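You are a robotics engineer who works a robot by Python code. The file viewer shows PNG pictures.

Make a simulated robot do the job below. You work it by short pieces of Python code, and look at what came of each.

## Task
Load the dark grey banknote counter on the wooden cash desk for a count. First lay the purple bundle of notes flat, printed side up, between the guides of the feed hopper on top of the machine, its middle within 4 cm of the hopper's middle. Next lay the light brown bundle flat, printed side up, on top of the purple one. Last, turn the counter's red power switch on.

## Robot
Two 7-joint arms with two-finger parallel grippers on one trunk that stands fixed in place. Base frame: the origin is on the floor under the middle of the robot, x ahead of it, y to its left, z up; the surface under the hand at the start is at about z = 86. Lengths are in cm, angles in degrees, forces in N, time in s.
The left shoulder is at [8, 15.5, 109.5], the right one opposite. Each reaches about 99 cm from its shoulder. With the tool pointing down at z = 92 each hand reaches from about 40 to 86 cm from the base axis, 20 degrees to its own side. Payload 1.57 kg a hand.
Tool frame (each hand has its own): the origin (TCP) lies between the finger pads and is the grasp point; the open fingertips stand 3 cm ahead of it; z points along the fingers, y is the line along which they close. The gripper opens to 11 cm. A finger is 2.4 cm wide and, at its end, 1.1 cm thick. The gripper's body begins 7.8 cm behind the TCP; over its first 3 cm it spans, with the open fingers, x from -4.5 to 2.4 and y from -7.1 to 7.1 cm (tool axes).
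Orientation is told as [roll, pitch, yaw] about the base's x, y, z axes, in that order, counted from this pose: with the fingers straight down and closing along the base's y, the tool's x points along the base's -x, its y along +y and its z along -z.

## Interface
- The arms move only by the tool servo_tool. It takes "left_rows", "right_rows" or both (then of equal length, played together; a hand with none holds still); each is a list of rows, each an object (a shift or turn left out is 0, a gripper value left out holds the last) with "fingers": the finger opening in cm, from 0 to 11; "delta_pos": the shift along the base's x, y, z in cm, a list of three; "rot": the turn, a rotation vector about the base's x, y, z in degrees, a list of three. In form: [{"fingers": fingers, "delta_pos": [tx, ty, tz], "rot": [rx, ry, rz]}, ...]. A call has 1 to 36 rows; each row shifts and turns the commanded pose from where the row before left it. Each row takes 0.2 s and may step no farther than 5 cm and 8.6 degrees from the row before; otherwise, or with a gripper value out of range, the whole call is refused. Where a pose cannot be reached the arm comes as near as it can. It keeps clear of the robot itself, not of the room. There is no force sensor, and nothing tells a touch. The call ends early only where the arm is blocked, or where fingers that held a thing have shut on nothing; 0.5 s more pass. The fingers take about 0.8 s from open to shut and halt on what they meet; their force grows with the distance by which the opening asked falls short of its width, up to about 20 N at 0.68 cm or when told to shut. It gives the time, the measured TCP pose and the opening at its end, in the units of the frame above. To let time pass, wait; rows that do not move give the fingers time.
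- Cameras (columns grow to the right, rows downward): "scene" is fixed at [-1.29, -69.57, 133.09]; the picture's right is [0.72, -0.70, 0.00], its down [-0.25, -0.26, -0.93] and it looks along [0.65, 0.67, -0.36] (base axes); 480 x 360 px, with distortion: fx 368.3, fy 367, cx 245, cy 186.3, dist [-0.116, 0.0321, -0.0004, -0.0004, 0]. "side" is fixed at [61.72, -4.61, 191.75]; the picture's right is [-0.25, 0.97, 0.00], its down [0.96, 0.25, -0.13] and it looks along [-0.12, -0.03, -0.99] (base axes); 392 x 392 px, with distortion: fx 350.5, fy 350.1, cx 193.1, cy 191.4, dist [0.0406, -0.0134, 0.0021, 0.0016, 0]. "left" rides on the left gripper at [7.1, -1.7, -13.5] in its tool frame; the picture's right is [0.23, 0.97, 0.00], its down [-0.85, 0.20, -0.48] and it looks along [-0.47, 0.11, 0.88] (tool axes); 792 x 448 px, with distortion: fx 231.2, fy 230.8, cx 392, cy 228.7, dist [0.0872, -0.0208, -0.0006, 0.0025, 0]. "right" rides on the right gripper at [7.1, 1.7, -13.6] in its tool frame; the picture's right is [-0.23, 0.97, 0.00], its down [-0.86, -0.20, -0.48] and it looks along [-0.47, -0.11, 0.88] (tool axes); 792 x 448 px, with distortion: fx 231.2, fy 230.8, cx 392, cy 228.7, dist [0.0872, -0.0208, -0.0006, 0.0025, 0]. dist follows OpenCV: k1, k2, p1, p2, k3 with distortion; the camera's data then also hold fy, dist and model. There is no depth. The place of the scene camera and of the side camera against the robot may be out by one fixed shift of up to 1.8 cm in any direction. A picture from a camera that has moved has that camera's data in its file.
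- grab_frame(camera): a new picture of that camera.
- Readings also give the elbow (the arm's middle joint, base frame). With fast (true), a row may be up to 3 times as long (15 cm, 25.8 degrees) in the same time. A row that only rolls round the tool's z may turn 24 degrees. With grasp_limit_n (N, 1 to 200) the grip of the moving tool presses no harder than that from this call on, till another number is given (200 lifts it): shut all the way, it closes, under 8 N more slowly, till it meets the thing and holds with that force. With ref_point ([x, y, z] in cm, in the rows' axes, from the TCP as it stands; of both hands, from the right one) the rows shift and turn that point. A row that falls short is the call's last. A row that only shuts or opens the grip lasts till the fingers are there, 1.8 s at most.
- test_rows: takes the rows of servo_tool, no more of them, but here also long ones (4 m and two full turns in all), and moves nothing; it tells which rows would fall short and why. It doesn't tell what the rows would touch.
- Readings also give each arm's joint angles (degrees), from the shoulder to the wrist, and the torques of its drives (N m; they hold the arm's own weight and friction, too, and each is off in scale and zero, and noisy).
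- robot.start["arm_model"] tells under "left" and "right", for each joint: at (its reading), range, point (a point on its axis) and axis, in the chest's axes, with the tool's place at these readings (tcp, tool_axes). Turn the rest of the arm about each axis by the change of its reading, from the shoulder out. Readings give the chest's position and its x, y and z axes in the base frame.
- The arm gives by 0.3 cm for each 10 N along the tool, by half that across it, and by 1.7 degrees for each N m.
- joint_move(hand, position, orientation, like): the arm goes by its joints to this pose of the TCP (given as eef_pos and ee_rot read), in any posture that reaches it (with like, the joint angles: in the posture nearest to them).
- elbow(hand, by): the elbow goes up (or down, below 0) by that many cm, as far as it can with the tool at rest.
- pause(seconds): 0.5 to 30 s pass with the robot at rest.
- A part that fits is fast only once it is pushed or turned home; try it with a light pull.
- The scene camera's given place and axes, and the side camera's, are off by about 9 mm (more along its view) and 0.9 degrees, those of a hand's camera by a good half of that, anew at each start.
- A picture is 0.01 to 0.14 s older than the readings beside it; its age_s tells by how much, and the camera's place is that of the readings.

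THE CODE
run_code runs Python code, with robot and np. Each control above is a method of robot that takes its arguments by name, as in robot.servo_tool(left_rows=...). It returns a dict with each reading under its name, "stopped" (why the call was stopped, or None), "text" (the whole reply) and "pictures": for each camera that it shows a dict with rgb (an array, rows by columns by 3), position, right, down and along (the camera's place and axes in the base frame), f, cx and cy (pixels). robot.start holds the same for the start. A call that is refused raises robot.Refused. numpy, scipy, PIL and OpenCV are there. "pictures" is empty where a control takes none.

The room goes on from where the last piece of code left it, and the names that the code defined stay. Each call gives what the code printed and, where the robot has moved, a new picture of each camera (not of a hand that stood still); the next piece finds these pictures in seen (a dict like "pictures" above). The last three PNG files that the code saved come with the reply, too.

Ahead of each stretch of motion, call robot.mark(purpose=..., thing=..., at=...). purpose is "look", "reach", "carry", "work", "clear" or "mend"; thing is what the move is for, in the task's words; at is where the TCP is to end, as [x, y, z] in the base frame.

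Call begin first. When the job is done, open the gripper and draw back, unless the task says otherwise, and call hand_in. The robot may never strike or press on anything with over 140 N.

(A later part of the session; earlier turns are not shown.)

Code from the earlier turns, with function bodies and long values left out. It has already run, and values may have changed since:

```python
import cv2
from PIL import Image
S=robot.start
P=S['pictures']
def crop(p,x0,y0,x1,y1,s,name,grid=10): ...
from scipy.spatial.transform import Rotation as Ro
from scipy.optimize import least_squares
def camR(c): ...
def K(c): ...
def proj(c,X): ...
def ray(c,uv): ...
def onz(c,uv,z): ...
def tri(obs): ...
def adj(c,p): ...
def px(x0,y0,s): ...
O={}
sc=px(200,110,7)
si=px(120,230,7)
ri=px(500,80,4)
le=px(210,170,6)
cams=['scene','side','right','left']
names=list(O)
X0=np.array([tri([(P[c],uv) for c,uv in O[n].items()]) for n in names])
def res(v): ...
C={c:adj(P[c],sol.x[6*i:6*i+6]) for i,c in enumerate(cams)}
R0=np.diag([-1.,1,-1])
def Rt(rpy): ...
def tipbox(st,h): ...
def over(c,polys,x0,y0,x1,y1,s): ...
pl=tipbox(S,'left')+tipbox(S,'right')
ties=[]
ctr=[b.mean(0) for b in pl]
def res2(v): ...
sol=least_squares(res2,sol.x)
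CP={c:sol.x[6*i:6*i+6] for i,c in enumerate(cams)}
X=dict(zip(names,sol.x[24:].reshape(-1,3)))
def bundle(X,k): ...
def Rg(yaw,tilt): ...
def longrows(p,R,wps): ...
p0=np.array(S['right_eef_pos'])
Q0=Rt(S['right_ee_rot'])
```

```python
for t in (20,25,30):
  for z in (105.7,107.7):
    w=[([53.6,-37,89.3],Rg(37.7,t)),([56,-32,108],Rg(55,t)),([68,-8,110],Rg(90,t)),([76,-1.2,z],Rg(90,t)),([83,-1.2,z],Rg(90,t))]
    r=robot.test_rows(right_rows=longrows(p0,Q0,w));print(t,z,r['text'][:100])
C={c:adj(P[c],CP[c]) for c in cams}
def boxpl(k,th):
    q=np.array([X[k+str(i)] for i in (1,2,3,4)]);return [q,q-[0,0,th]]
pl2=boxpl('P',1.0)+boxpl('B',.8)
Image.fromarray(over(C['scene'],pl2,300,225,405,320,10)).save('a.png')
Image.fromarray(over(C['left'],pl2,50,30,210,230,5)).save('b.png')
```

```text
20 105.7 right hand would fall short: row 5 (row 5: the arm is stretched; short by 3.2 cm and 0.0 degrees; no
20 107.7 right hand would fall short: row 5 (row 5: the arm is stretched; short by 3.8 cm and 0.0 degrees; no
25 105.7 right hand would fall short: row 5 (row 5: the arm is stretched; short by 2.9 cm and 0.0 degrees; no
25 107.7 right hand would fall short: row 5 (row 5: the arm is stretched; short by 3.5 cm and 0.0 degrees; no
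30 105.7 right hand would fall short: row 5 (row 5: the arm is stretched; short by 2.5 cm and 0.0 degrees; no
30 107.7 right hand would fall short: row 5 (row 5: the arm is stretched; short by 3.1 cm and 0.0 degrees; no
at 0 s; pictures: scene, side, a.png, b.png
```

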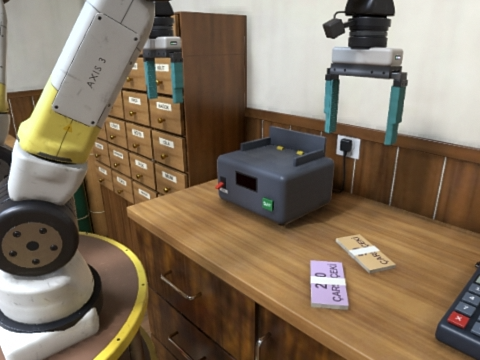

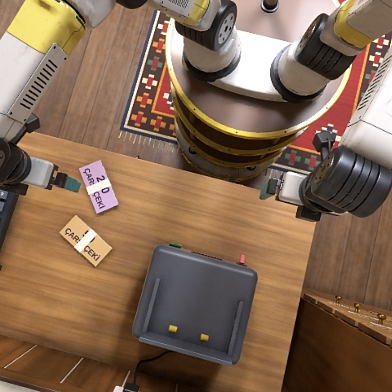

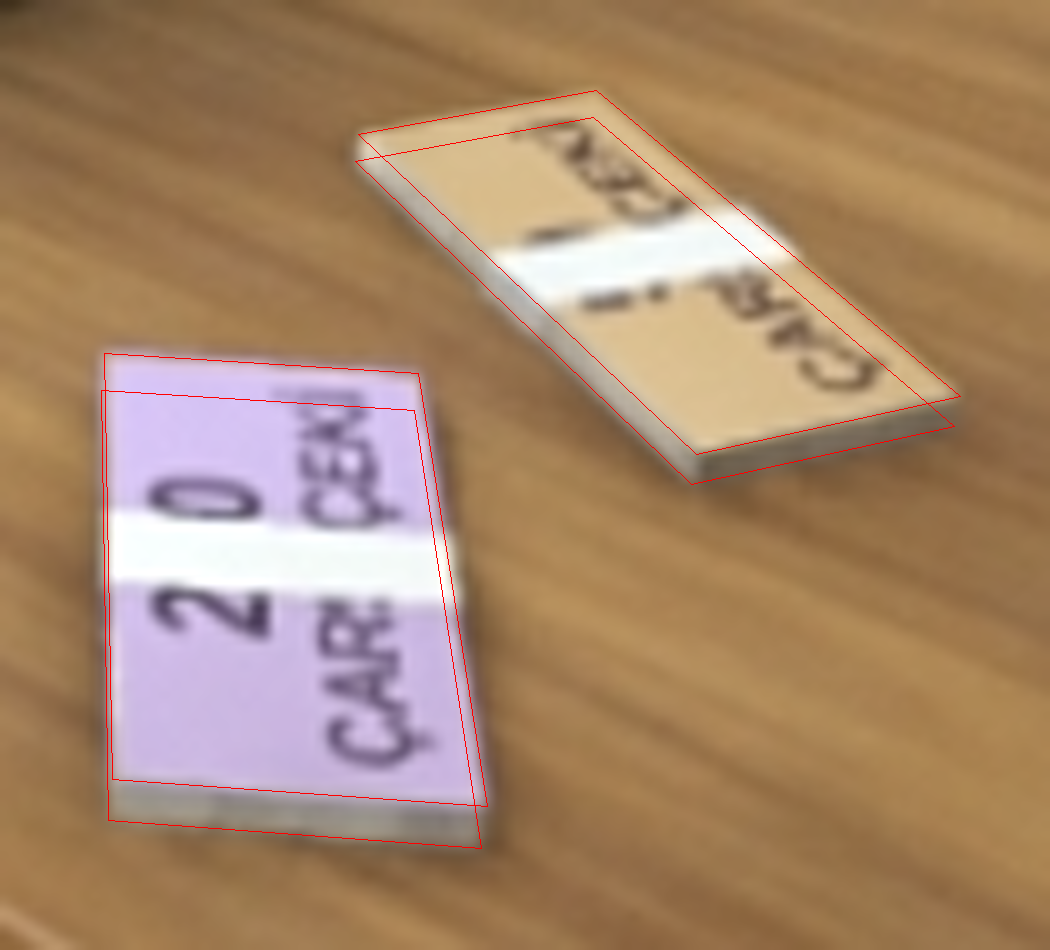

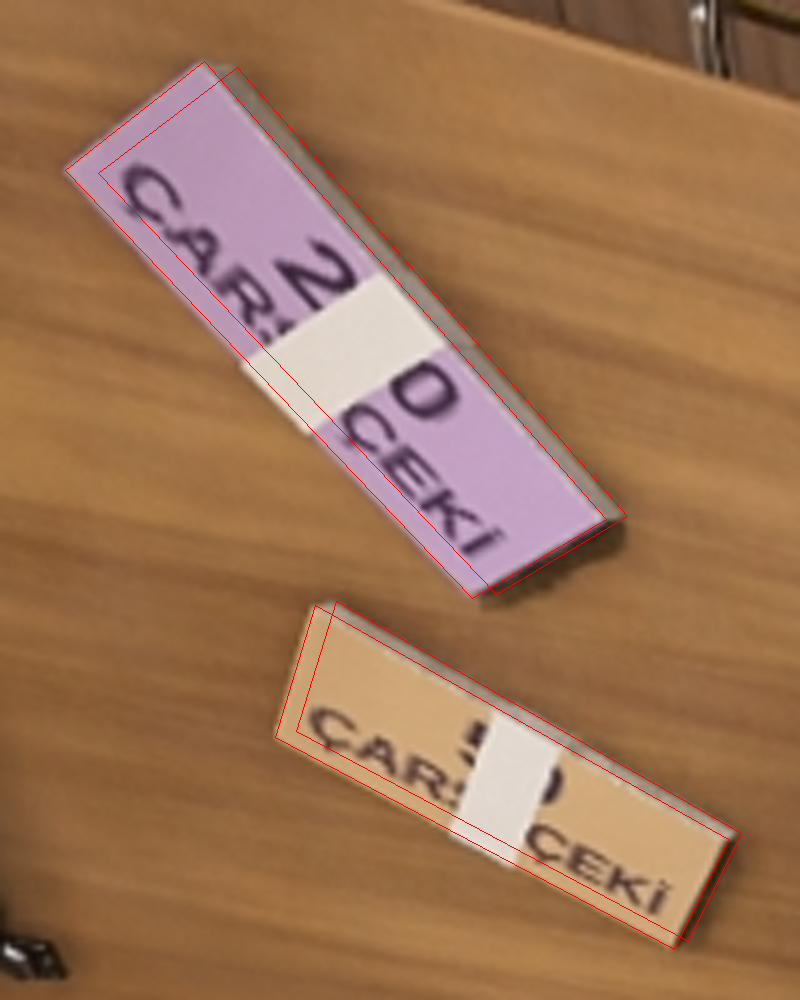

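```python
from scipy.interpolate import PchipInterpolator
cmd={h:[np.array(S[h+'_eef_pos']),Rt(S[h+'_ee_rot']),11.0] for h in('left','right')}
last=S
def plan(h,wps,v=3.8,w=6.5,nmin=3,start=None):
    p,R,f=start or cmd[h]
    ps=[p];rv=[np.zeros(3)];fs=[f]
    for q,Q,g in wps:
        ps.append(np.array(q,float));rv.append(Ro.from_matrix(Q@R.T).as_rotvec(degrees=True));fs.append(fs[-1] if g is None else g)
    ps=np.array(ps);rv=np.array(rv)
    d=np.maximum(np.maximum(np.linalg.norm(np.diff(ps,axis=0),axis=1)/v,np.linalg.norm(np.diff(rv,axis=0),axis=1)/w),1e-3)
    t=np.r_[0,np.cumsum(d)];F=PchipInterpolator(t,np.c_[ps,rv,fs])
    n=max(nmin,int(np.ceil(t[-1]+3)))
    k=np.arange(n)+.5;sp=np.minimum(1,np.minimum(k,n-k)/3);s=np.cumsum(sp)/sp.sum()*t[-1]
    rows=[];pp=p;RR=R
    for x in F(np.minimum(s,t[-1])):
        Q=Ro.from_rotvec(x[3:6],degrees=True).as_matrix()@R
        r={'delta_pos':[float(a) for a in x[:3]-pp],'rot':[float(a) for a in Ro.from_matrix(Q@RR.T).as_rotvec(degrees=True)]}
        if np.ptp(fs)>0:r['fingers']=float(np.clip(x[6],0,11))
        rows.append(r);pp=x[:3];RR=Q
    return rows,[pp,RR,fs[-1]]
def show(r,h):
    print(r['stopped'],r['time'],r[h+'_eef_pos'],r[h+'_ee_rot'],r[h+'_grip_width'],r[h+'_joint angles'],r[h+'_joint torques'],r[h+'_elbow'])
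def go(h,wps,pre=[],post=[],kw={},**k):
    global last
    rows,end=plan(h,wps,**k);rows=pre+rows+post
    t=robot.test_rows(**{h+'_rows':rows})['text']
    if 'every row' not in t: raise Exception(t)
    last=robot.servo_tool(**{h+'_rows':rows},**kw)
    for r in rows:
        if 'fingers' in r:end[2]=r['fingers']
    cmd[h]=end;show(last,h);return last
T=20
cP,yP,_,_=bundle(X,'P');uP=np.array([np.cos(np.radians(yP)),np.sin(np.radians(yP)),0])
gP=cP-.5*uP;gP[2]=89.5
robot.mark(purpose='reach',thing='purple bundle of notes',at=[float(a) for a in gP])
r1=go('right',[(gP+[0,0,8],Rg(yP,T),10),(gP+[0,0,3],Rg(yP,T),10)])
```

```text
Traceback (most recent call last):
  File "code8", line 37, in <module>
    r1=go('right',[(gP+[0,0,8],Rg(yP,T),10),(gP+[0,0,3],Rg(yP,T),10)])
  File "code8", line 29, in go
    last=robot.servo_tool(**{h+'_rows':rows},**kw)
Refused: row 4 steps farther than a row can; nothing moved
at 0 s; pictures: scene, side
```

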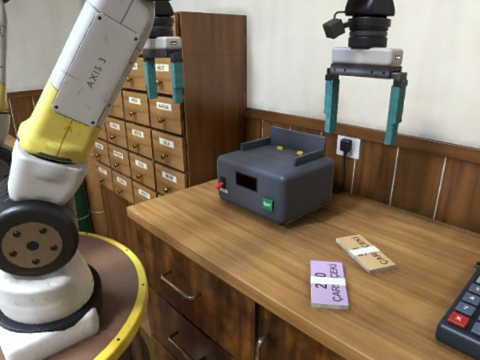

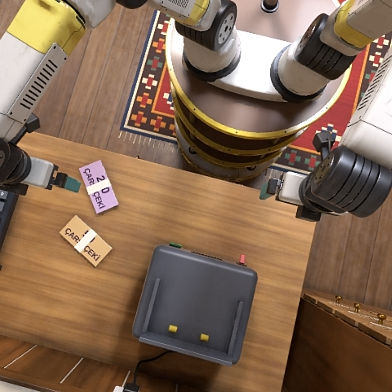

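```python
plan0=plan
def plan(h,wps,nmin=3,**k):
    while True:
        rows,end=plan0(h,wps,nmin=nmin,**k)
        if max(np.linalg.norm(r['delta_pos']) for r in rows)<4.7 and max(np.linalg.norm(r['rot']) for r in rows)<8: return rows,end
        nmin=len(rows)+1
r1=go('right',[(gP+[0,0,8],Rg(yP,T),10),(gP+[0,0,3],Rg(yP,T),10)])
```

```text
None 3.6 [53.83, -36.54, 92.68] [0.1, -20.1, 37.6] 10.09 [39.2, 25.6, 8.3, 113.2, 15.1, 30.5, -83.3] [-2.25, -18.44, 3.53, -8.05, 0.38, -0.07, -0.04] [24.23, -32.92, 140.63]
at 4 s; pictures: scene, right, side
```

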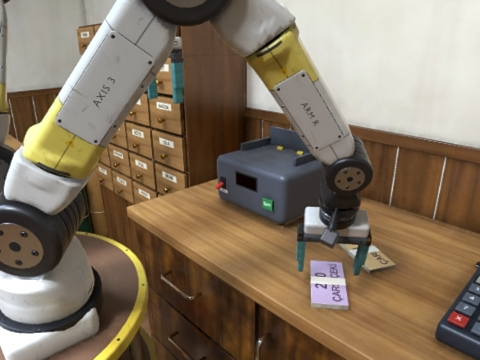

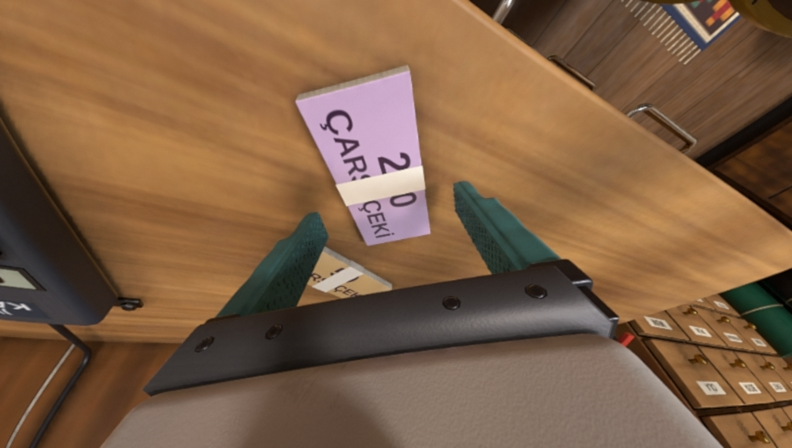

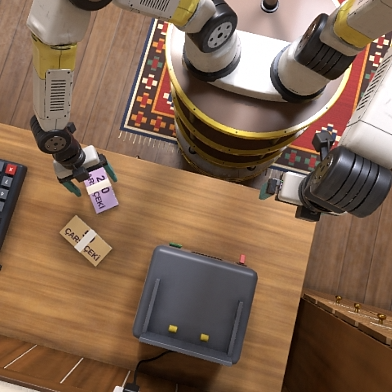

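```python
V1=dict(seen);V1['left']=robot.grab_frame(camera='left')['pictures']['left']
A={c:adj(V1[c],CP[c]) for c in V1}
pl2=boxpl('P',.9)+boxpl('B',.7)+tipbox(r1,'right')
Image.fromarray(over(A['right'],pl2,280,55,490,305,4)).save('a.png')
Image.fromarray(over(A['scene'],pl2,285,230,385,320,10)).save('b.png')
Image.fromarray(over(A['left'],pl2,20,10,210,210,5)).save('c.png')
```

```text
at 4 s; pictures: a.png, b.png, c.png
```

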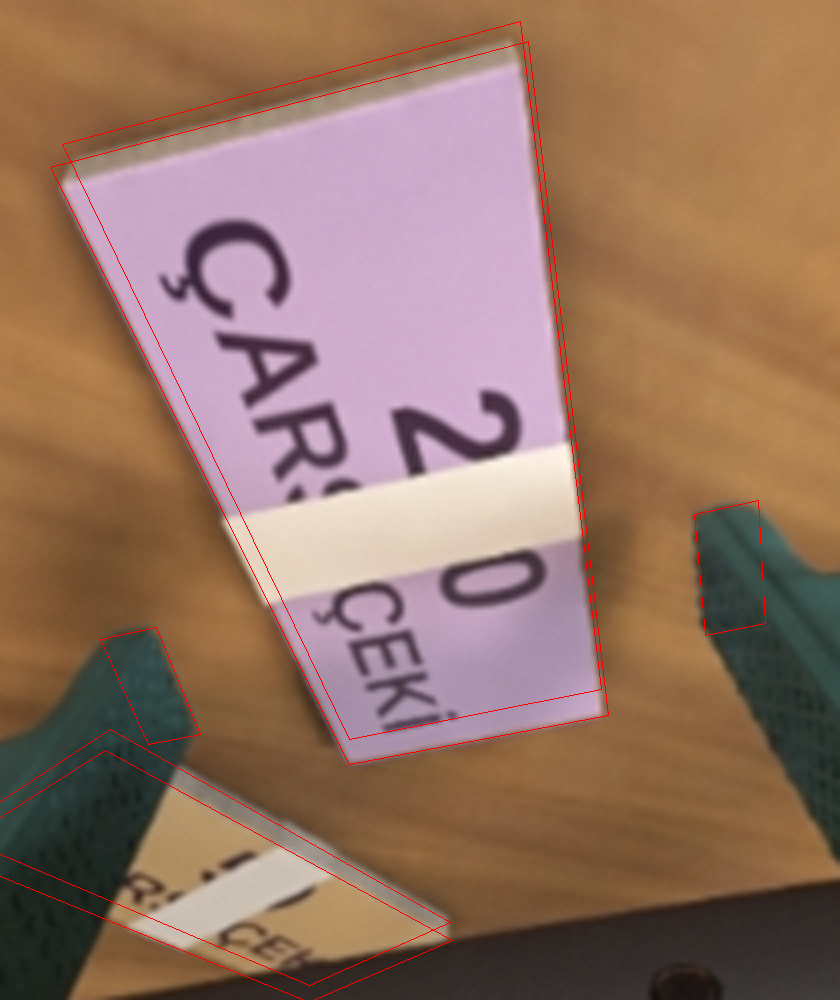

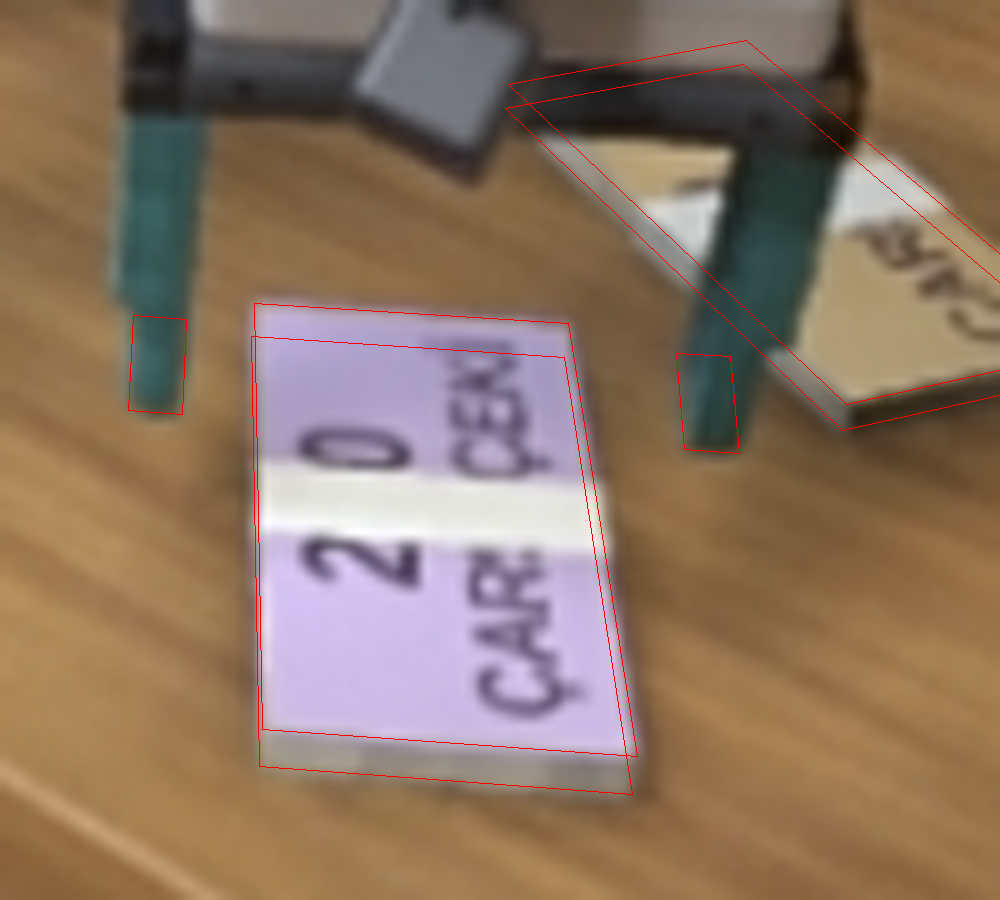

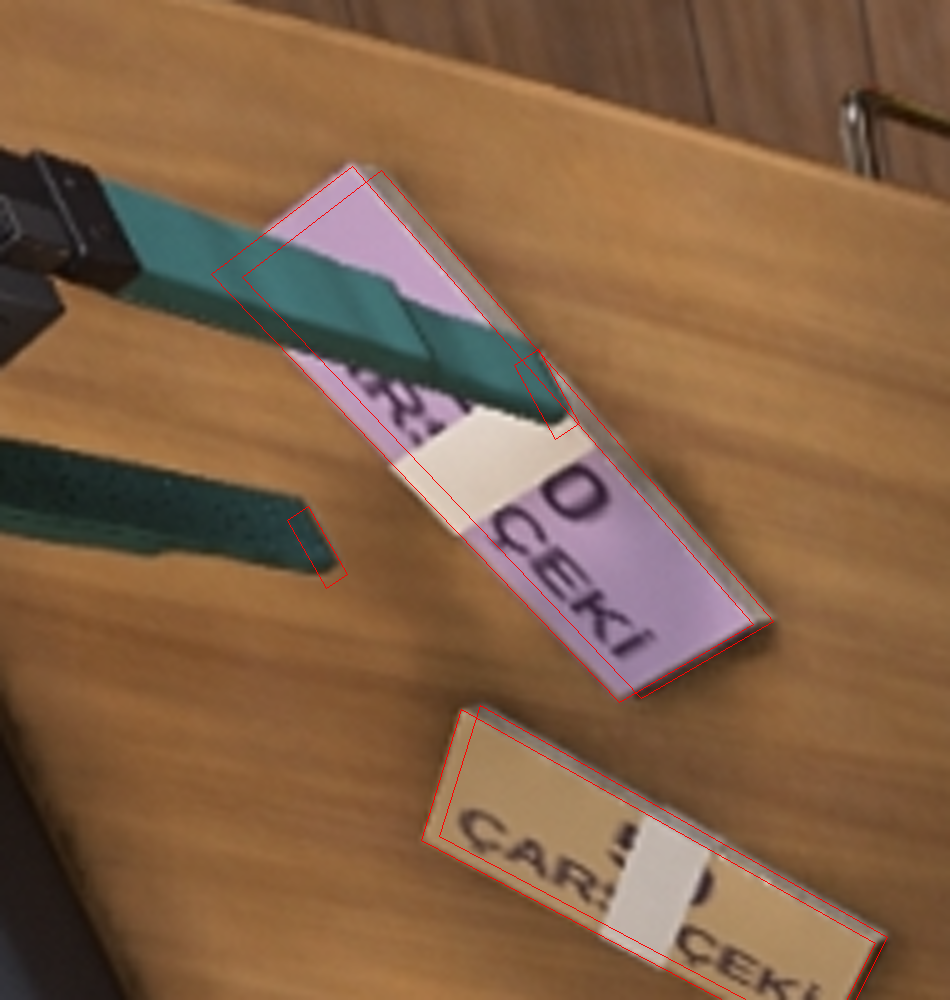

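```python
OBS=[(n,c,P[c],uv,.4) for n in O for c,uv in O[n].items()]
TIE=[(c,P[c],x,uv,s) for c,x,uv,s in ties]
f=px(280,55,4)
for n,a in [('P1',(521,63)),('P2',(60,185)),('P3',(349,763)),('P4',(604,715)),('P1b',(513,41))]:OBS.append((n,'right',V1['right'],f(*a),.6))
tb=[b.mean(0) for b in tipbox(r1,'right')]
for c,i,o,s in [('scene',0,(0,.3),.5),('scene',1,(.4,.4),.5),('left',0,(-1,-1.7),.7),('left',1,(-.6,-2),.7)]:
    TIE.append((c,V1[c],tb[i],proj(A[c],tb[i])[0]+o,s))
LEV=[['P1','P2','P3','P4'],['B1','B2','B3','B4'],['G1','G2'],['K1','K2'],['G1b','G2b']]
def BA():
    global CP,X
    ns=sorted({o[0] for o in OBS})
    x0=[X[n] if n in X else tri([(adj(o[2],CP[o[1]]),o[3]) for o in OBS if o[0]==n]) for n in ns]
    def rs(v):
        cp={c:v[6*i:6*i+6] for i,c in enumerate(cams)};Xs=dict(zip(ns,v[24:].reshape(-1,3)));r=[];ca={}
        def g(c,pic):
            if id(pic) not in ca:ca[id(pic)]=adj(pic,cp[c])
            return ca[id(pic)]
        for i,c in enumerate(cams): r+=list(cp[c]/np.array([1.1]*3+[.6]*3 if i<2 else [.3]*3+[.33]*3))
        for n,c,pic,uv,s in OBS:r+=list((proj(g(c,pic),Xs[n])[0]-uv)/s)
        for c,pic,x,uv,s in TIE:r+=list((proj(g(c,pic),x)[0]-uv)/s)
        for gg in LEV:
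            z=np.array([Xs[n][2] for n in gg]); r+=list((z-z.mean())/.05)
        return np.array(r)
    so=least_squares(rs,np.r_[np.concatenate([CP[c] for c in cams]),np.ravel(x0)])
    CP={c:so.x[6*i:6*i+6] for i,c in enumerate(cams)};X=dict(zip(ns,so.x[24:].reshape(-1,3)))
    print(CP,np.sqrt(np.mean(so.fun**2)))
BA()
for n in X:print(n,X[n])
print(bundle(X,'P'),bundle(X,'B'),cmd['right'][0])
```

```text
{'scene': array([ 0.53,  0.48, -0.04,  0.25,  0.46, -0.1 ]), 'side': array([-0.21, -0.09, -0.12,  0.06, -0.02,  0.  ]), 'right': array([ 0.34, -0.32,  0.32,  0.5 , -0.43,  0.44]), 'left': array([-0.19, -0.09, -0.52,  0.49,  0.4 , -0.11])} 0.5565482513711382
B1 [ 64.38 -40.43  86.92]
B2 [ 70.54 -43.65  86.95]
B3 [ 77.44 -30.32  86.95]
B4 [ 71.16 -27.16  86.93]
G1 [ 73.91 -10.65 103.89]
G1b [ 74.13 -10.56 101.59]
G2 [ 74.    10.33 103.92]
G2b [ 74.17  10.56 101.6 ]
K1 [ 87.26 -10.93 107.51]
K2 [ 87.24  10.72 107.51]
P1 [ 46.51 -38.07  87.04]
P1b [ 46.51 -38.12  86.2 ]
P2 [ 50.75 -43.59  87.09]
P3 [ 62.57 -34.46  87.04]
P4 [ 58.23 -28.94  87.07]
Y1 [ 84.63  -4.09 101.86]
Y2 [ 84.66   3.95 101.85]
green [65.02 -9.05 92.64]
tip [63.18  9.75 92.66]
(array([ 54.51, -36.27,  87.06]), np.float64(37.79386445224613), np.float64(14.89022112035684), np.float64(6.987100633207533)) (array([ 70.88, -35.39,  86.94]), np.float64(62.77827550731655), np.float64(14.958702145800194), np.float64(6.989938505286227)) [ 53.94 -36.65  92.5 ]
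at 4 s; pictures: none, as the robot has not moved
```

```python
cP,yP,_,_=bundle(X,'P');gP=cP-.45*uP;gP[2]=89.35
r=go('right',[(gP,Rg(yP,T),9.0)],nmin=4)
def grip(h,w,**kw):
    global last
    last=robot.servo_tool(**{h+'_rows':[{'fingers':w}]},**kw);cmd[h][2]=w;show(last,h);return last
if r['right_eef_pos'][2]<89.62: r2=grip('right',0)
```

```text
None 4.8 [54.02, -36.45, 89.41] [0.1, -20.0, 37.7] 9.09 [39.9, 29.4, 9.0, 113.5, 15.4, 26.6, -84.6] [-2.41, -17.08, 3.32, -6.79, 0.34, -0.07, 0.02] [25.67, -34.6, 139.24]
None 6.1 [53.98, -36.43, 89.45] [0.0, -20.0, 37.7] 6.91 [40.0, 29.3, 9.1, 113.7, 15.4, 26.5, -84.6] [-1.5, -17.37, 3.93, -6.61, 0.34, -0.19, -0.03] [25.82, -34.49, 139.19]
at 6 s; pictures: scene, right, side
```

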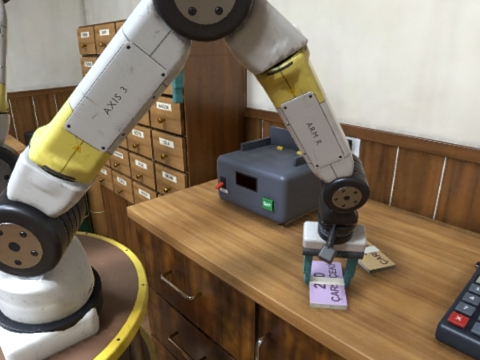

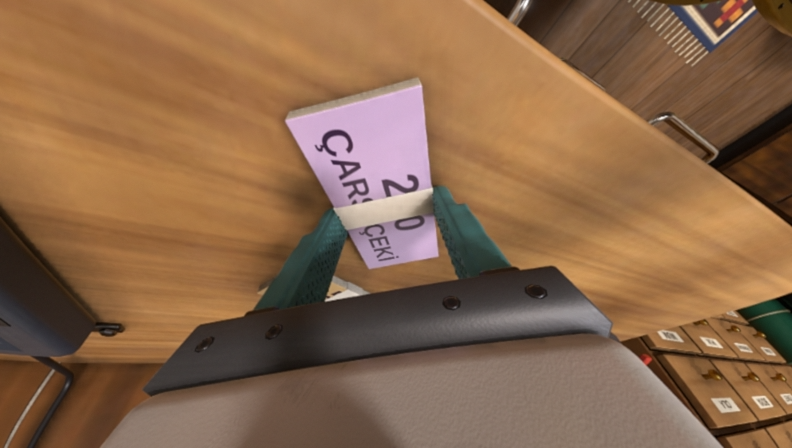

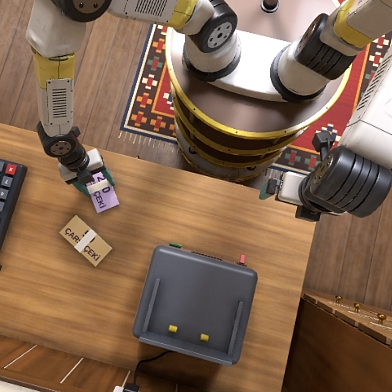

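```python
V2=dict(seen)
robot.mark(purpose='carry',thing='purple bundle of notes',at=[78.9,-0.65,104.85])
r3=go('right',[((54.6,-35.5,96),Rg(yP+4,T),None),((61,-22,108.5),Rg(65,T),None),((71.5,-4.5,109),Rg(87,T),None),((78.4,-.65,106.6),Rg(89.8,T),None)],v=3.4)
```

```text
None 11.2 [78.3, -0.76, 106.92] [-0.1, -20.3, 89.9] 6.91 [-2.2, 59.6, 19.5, 34.1, -5.9, 85.2, -77.4] [-3.36, -26.12, 4.39, -9.56, 0.67, -0.2, 0.04] [43.66, -15.37, 126.55]
at 11 s; pictures: scene, right, side
```

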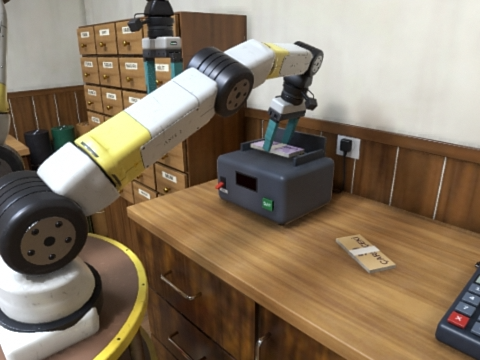

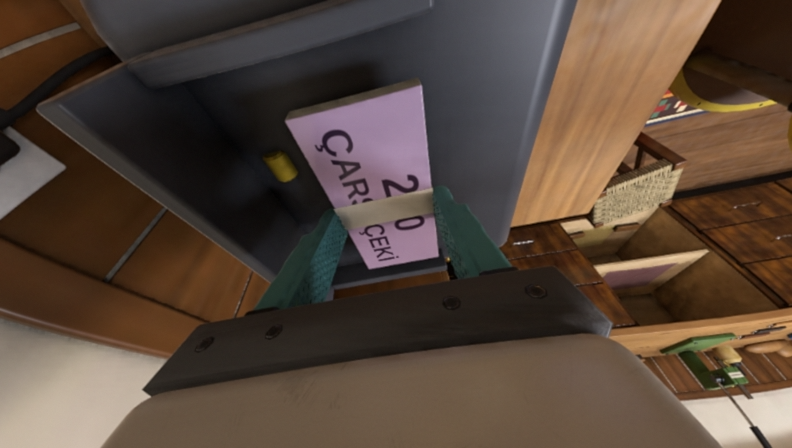

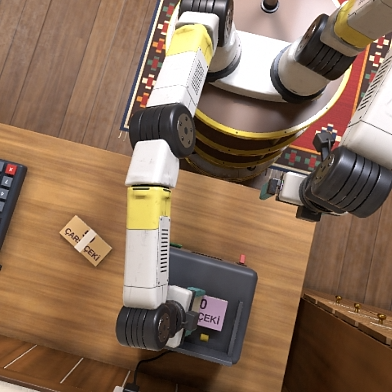

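```python
V3=dict(seen);A={c:adj(V3[c],CP[c]) for c in ('scene','right','side')}
def moved(polys,a,b,h='right'):
    Ra,Rb=Rt(a[h+'_ee_rot']),Rt(b[h+'_ee_rot'])
    return [(q-a[h+'_eef_pos'])@Ra@Rb.T+b[h+'_eef_pos'] for q in polys]
def cross(x,d=.25): return [np.array([x-e,x+e]) for e in np.eye(3)*d]
pl2=moved(boxpl('P',.9),r2,r3)+sum([cross(X[n]) for n in ('G1','G1b','G2','G2b','K1','K2','Y1','Y2')],[])
Image.fromarray(over(A['right'],pl2,20,0,480,310,3)).save('a.png')
Image.fromarray(over(A['scene'],pl2,225,110,335,180,10)).save('b.png')
Image.fromarray(over(A['side'],pl2,160,270,260,370,9)).save('c.png')
```

```text
at 11 s; pictures: a.png, b.png, c.png
```

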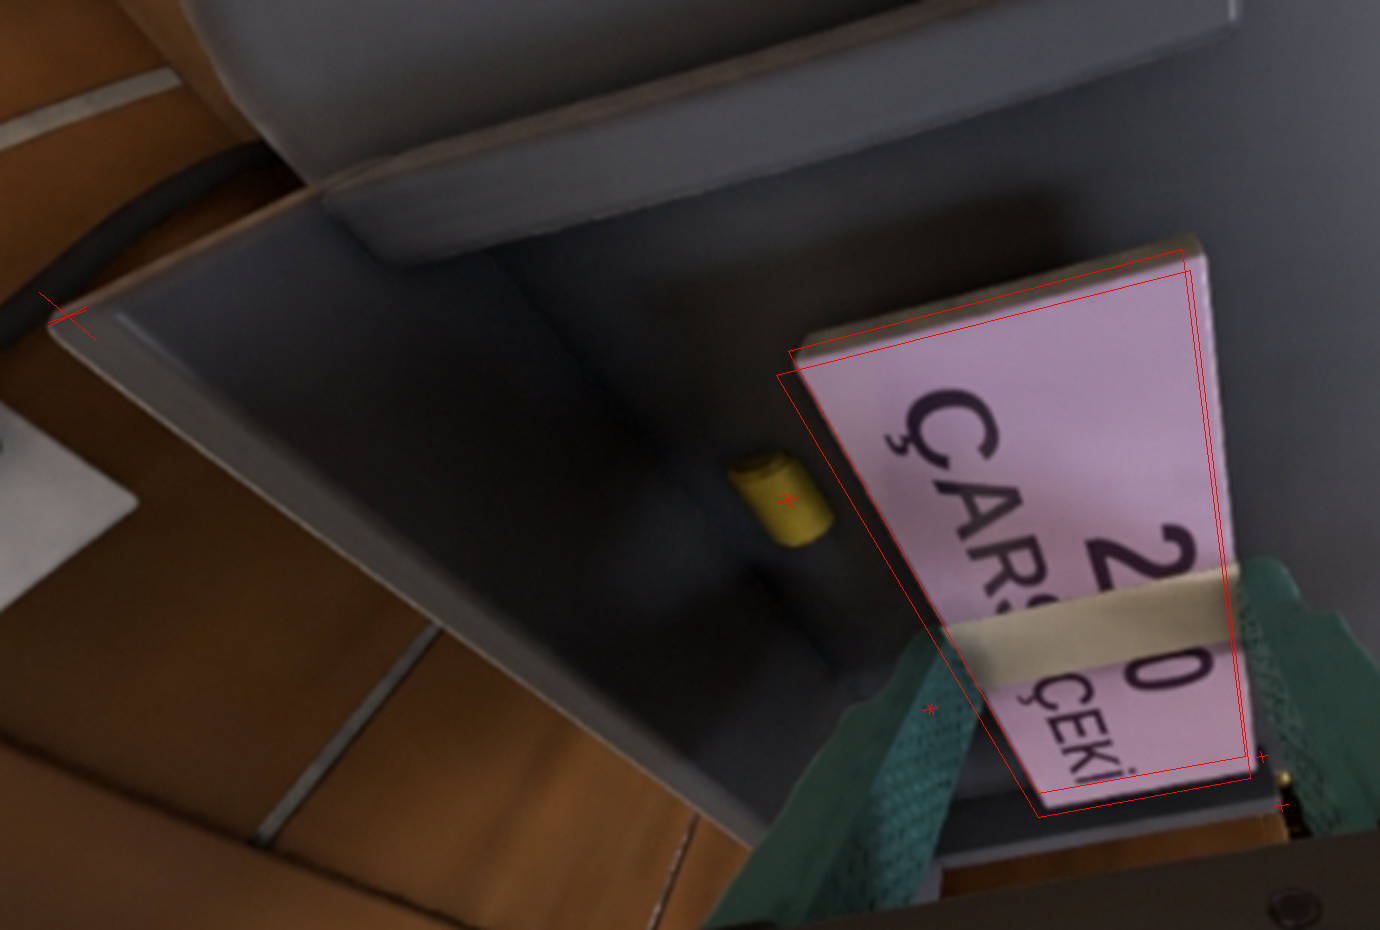

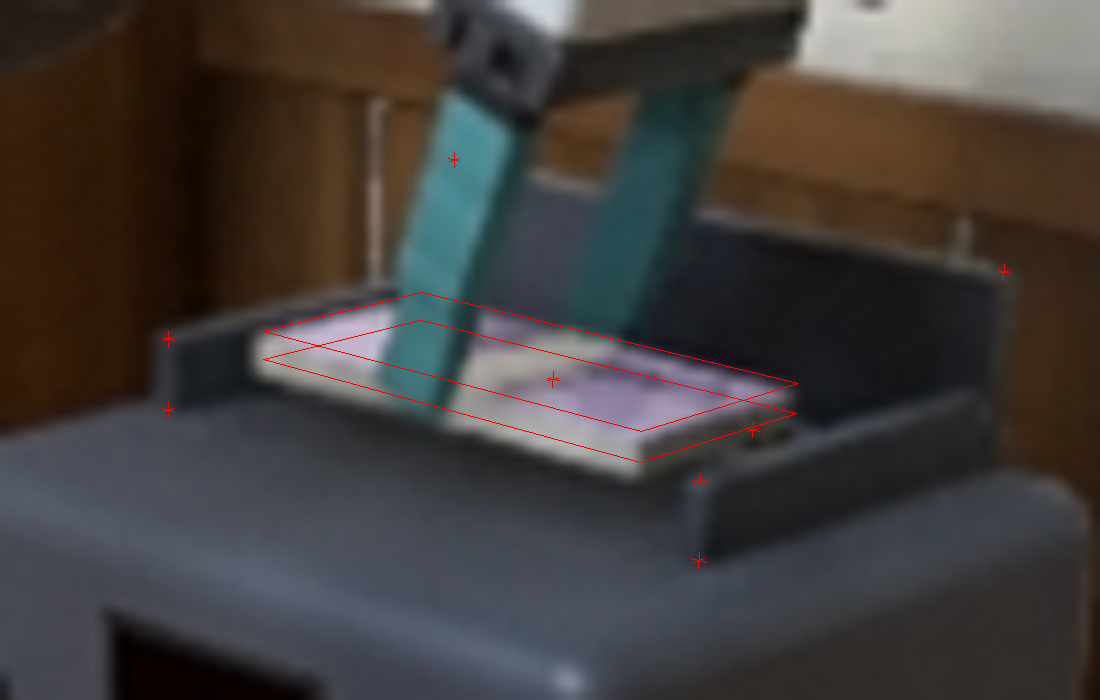

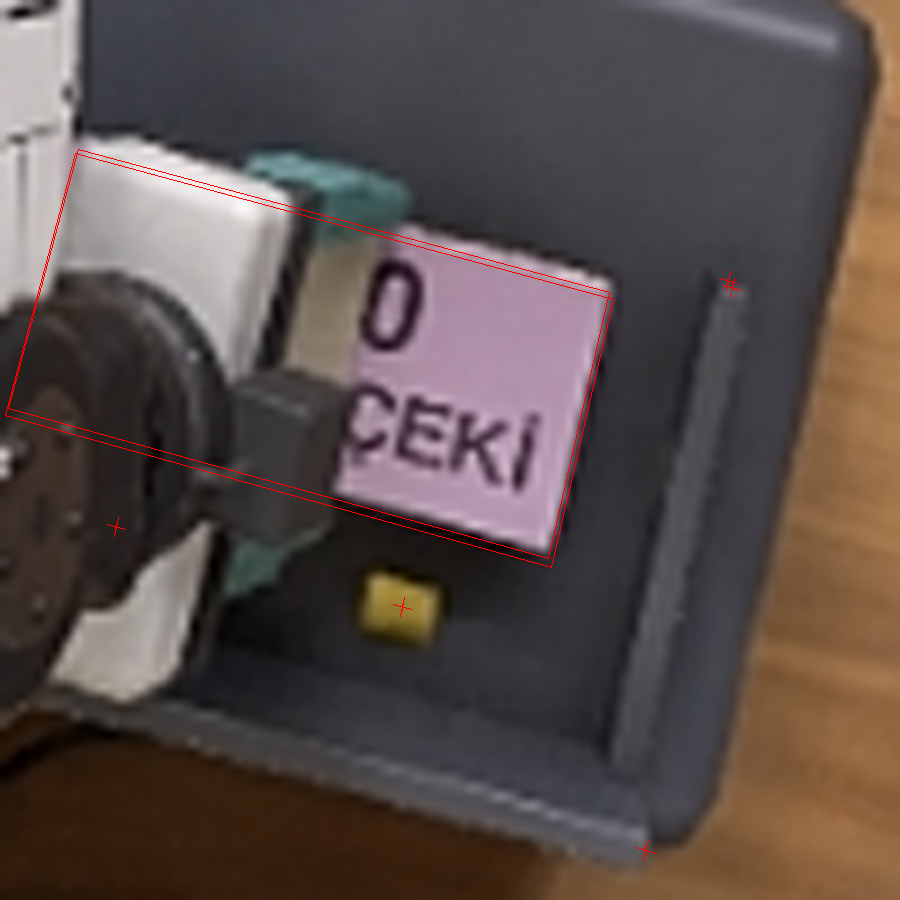

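```python
r4=go('right',[((79.0,-.55,104.95),Rg(89.8,T),None)],nmin=5)
```

```text
None 12.6 [78.85, -0.48, 105.15] [0.0, -20.2, 89.7] 6.91 [-2.5, 61.7, 19.3, 32.6, -6.1, 84.7, -77.9] [-4.24, -26.0, 3.7, -10.16, 0.5, -0.28, -0.02] [44.31, -15.32, 124.99]
at 13 s; pictures: scene, right, side
```

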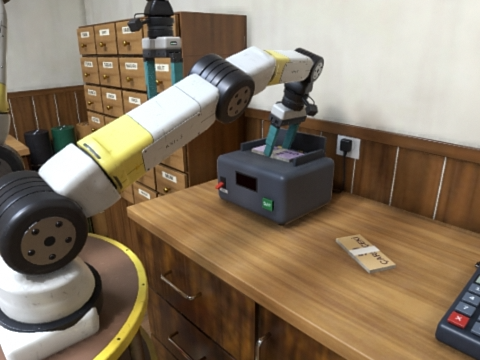

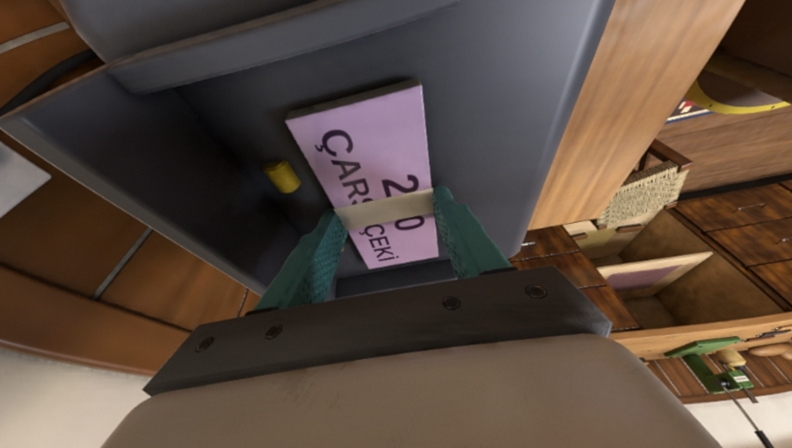

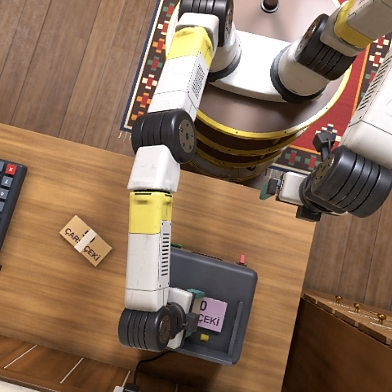

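```python
V4=dict(seen)
robot.mark(purpose='clear',thing='purple bundle of notes',at=[79.0,-0.55,104.95])
r5=grip('right',9.5)
cB,yB,_,_=bundle(X,'B');uB=np.array([np.cos(np.radians(yB)),np.sin(np.radians(yB)),0])
gB=cB-.45*uB+[-.2,.1,0];gB[2]=89.2
robot.mark(purpose='reach',thing='light brown bundle of notes',at=[float(a) for a in gB])
r6=go('right',[((78.6,-1.3,107),Rg(89.8,T),None),((74,-10,110),Rg(85,T),None),((71,-25,107),Rg(72,T),None),(gB+[0,.7,8],Rg(yB+1,T),None),(gB+[0,0,2.5],Rg(yB,T),None)],v=3.4)
a=V4['right']['rgb'][60:290,260:480];b=r5['pictures']['right']['rgb'][60:290,260:480]
Image.fromarray(cv2.resize(np.hstack([a,b]),None,fx=3,fy=3,interpolation=cv2.INTER_CUBIC)).save('a.png')
V6={c:robot.grab_frame(camera=c)['pictures'][c] for c in ('right','scene')};A={c:adj(V6[c],CP[c]) for c in V6}
pl2=boxpl('B',.7)+tipbox(r6,'right')
Image.fromarray(over(A['right'],pl2,270,50,490,300,4)).save('b.png')
Image.fromarray(over(A['scene'],pl2,320,210,410,285,11)).save('c.png')
```

```text
None 13.3 [78.85, -0.53, 105.11] [0.1, -20.2, 89.7] 9.54 [-2.4, 61.8, 19.3, 32.4, -6.1, 84.8, -77.9] [-4.08, -25.26, 3.81, -9.01, 0.49, -0.02, -0.05] [44.23, -15.37, 125.0]
None 17.9 [70.29, -35.56, 91.61] [0.1, -20.1, 62.8] 9.54 [32.4, 48.7, 14.5, 71.8, 0.9, 55.5, -87.3] [-2.95, -23.67, 4.03, -8.82, 0.32, 0.04, 0.07] [35.55, -35.22, 129.72]
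Traceback (most recent call last):
  File "code16", line 9, in <module>
    a=V4['right']['rgb'][60:290,260:480];b=r5['pictures']['right']['rgb'][60:290,260:480]
                                           ~~~~~~~~~~~~~~^^^^^^^^^
KeyError: 'right'
at 18 s; pictures: scene, right, side
```

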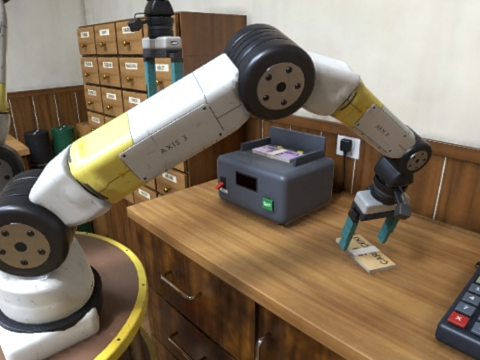

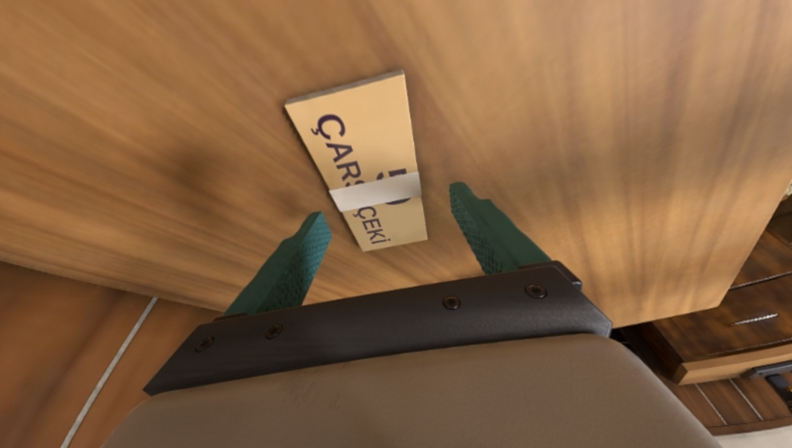

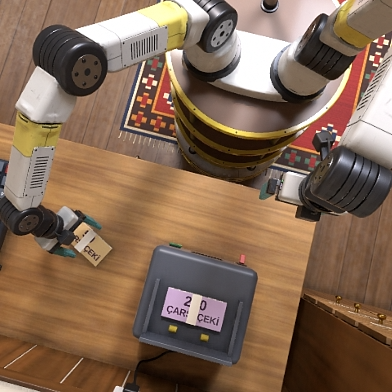

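```python
V6=dict(seen);A={c:adj(V6[c],CP[c]) for c in ('right','scene','side')}
pl2=boxpl('B',.7)+tipbox(r6,'right')
Image.fromarray(over(A['right'],pl2,270,50,490,300,4)).save('a.png')
pl3=moved(boxpl('P',.9),r2,r4)
Image.fromarray(np.vstack([over(A['scene'],pl2,320,225,410,285,11),over(A['scene'],pl3,235,130,325,170,11)])).save('b.png')
Image.fromarray(over(A['side'],pl3,135,265,255,370,8)).save('c.png')
```

```text
at 18 s; pictures: a.png, b.png, c.png
```

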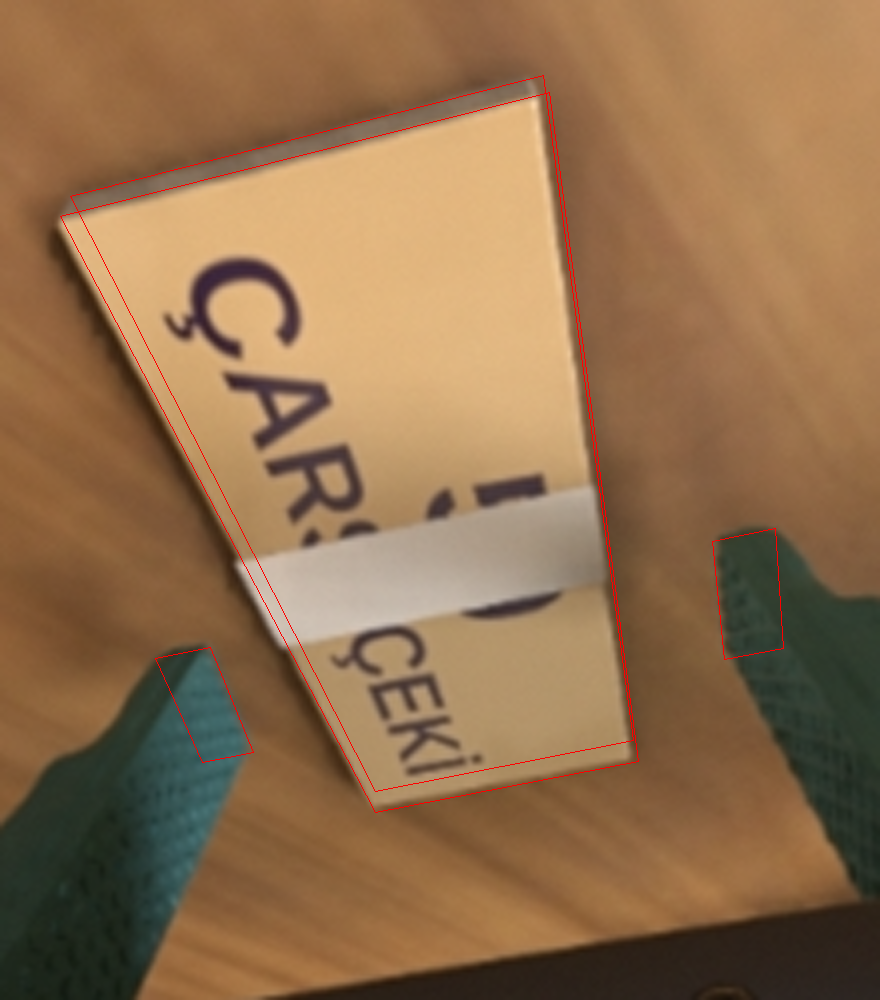

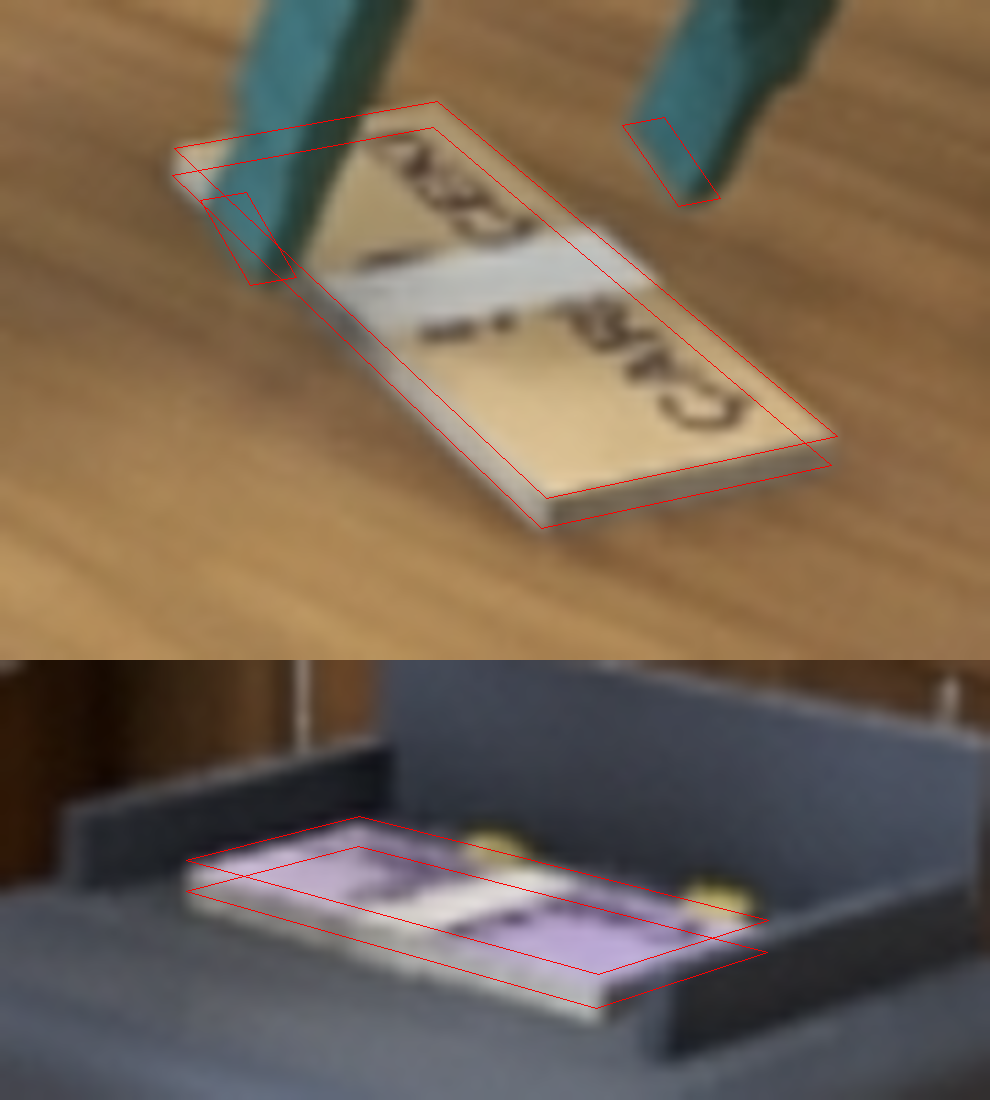

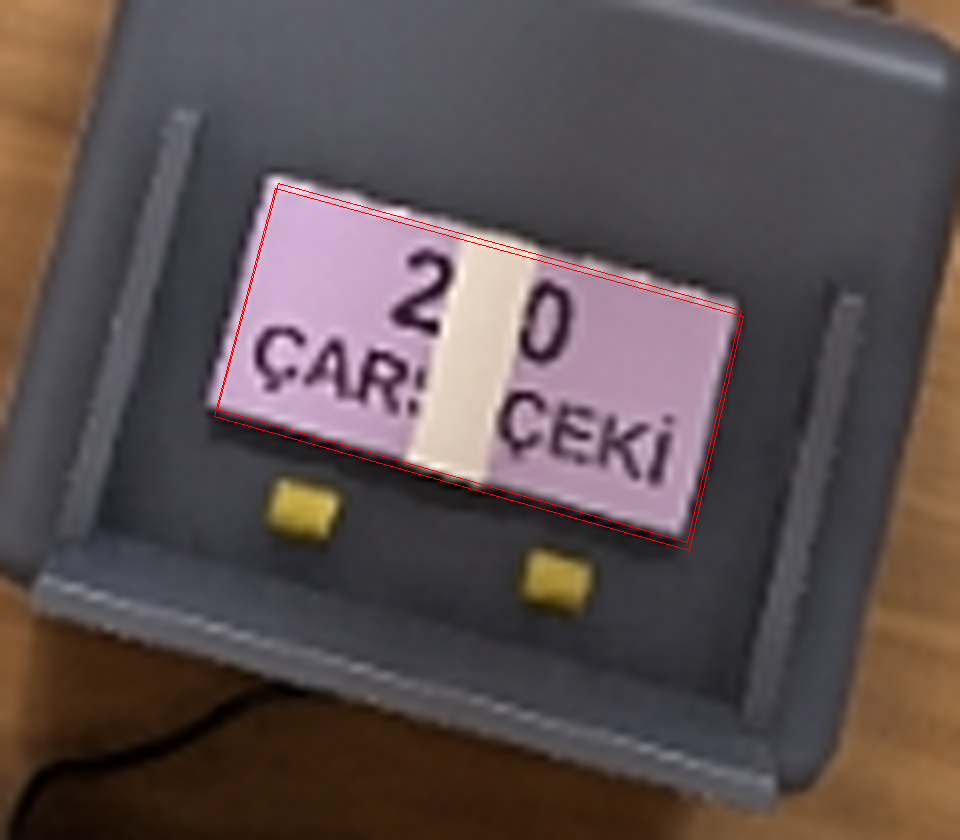

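```python
r=go('right',[((70.8,-35.9,89.33),Rg(yB,T),9.0)],nmin=4)
if r['right_eef_pos'][2]<89.6: r7=grip('right',0)
```

```text
None 19.4 [70.63, -35.86, 89.45] [0.3, -20.1, 62.9] 8.95 [32.4, 51.3, 14.4, 70.3, 0.7, 54.6, -87.8] [-3.19, -24.31, 4.35, -7.83, 0.35, -0.01, 0.09] [36.18, -35.53, 128.2]
None 20.5 [70.63, -35.8, 89.42] [0.0, -20.0, 62.8] 6.93 [32.5, 50.9, 14.4, 71.2, 0.6, 53.7, -87.9] [-3.55, -23.44, 4.7, -8.69, 0.46, 0.08, -0.09] [36.03, -35.64, 128.16]
at 21 s; pictures: scene, right, side
```

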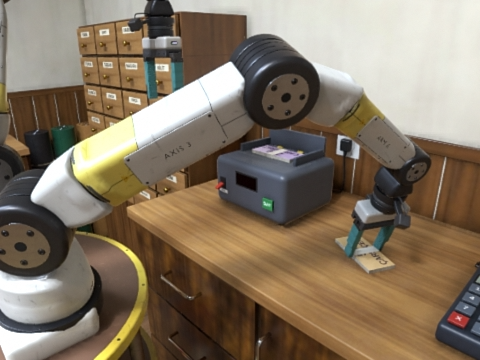

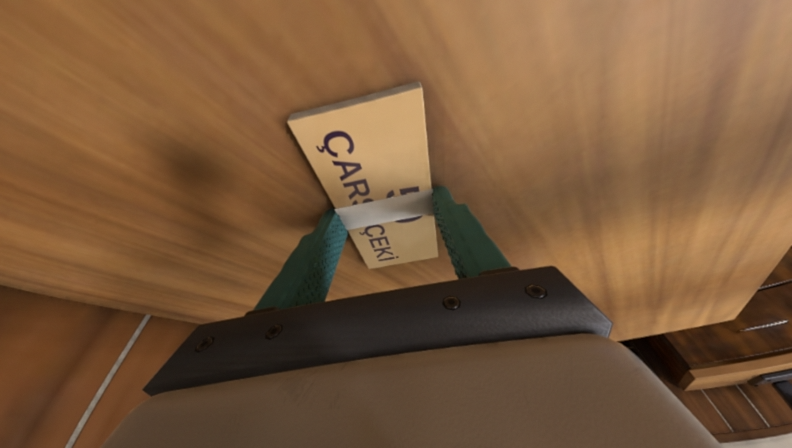

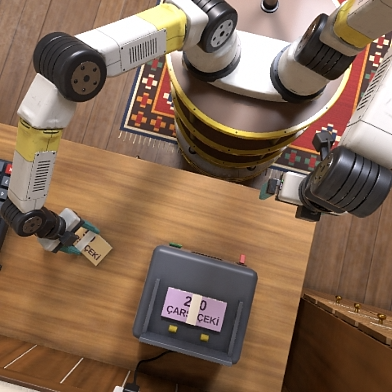

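```python
V7=dict(seen)
robot.mark(purpose='carry',thing='light brown bundle of notes',at=[79.0,-0.55,105.7])
r8=go('right',[((70.6,-35,96.5),Rg(yB+2,T),None),((70.5,-25,108.3),Rg(76,T),None),((73.5,-9,110),Rg(87,T),None),((78.5,-.65,107.1),Rg(89.8,T),None)],v=3.2)
```

```text
None 24.9 [78.49, -0.44, 107.54] [0.0, -20.1, 89.6] 6.93 [-3.0, 60.7, 20.0, 30.9, -6.8, 87.4, -76.9] [-4.5, -26.26, 3.42, -8.71, 0.65, -0.14, 0.09] [44.08, -14.86, 125.76]
at 25 s; pictures: scene, right, side
```

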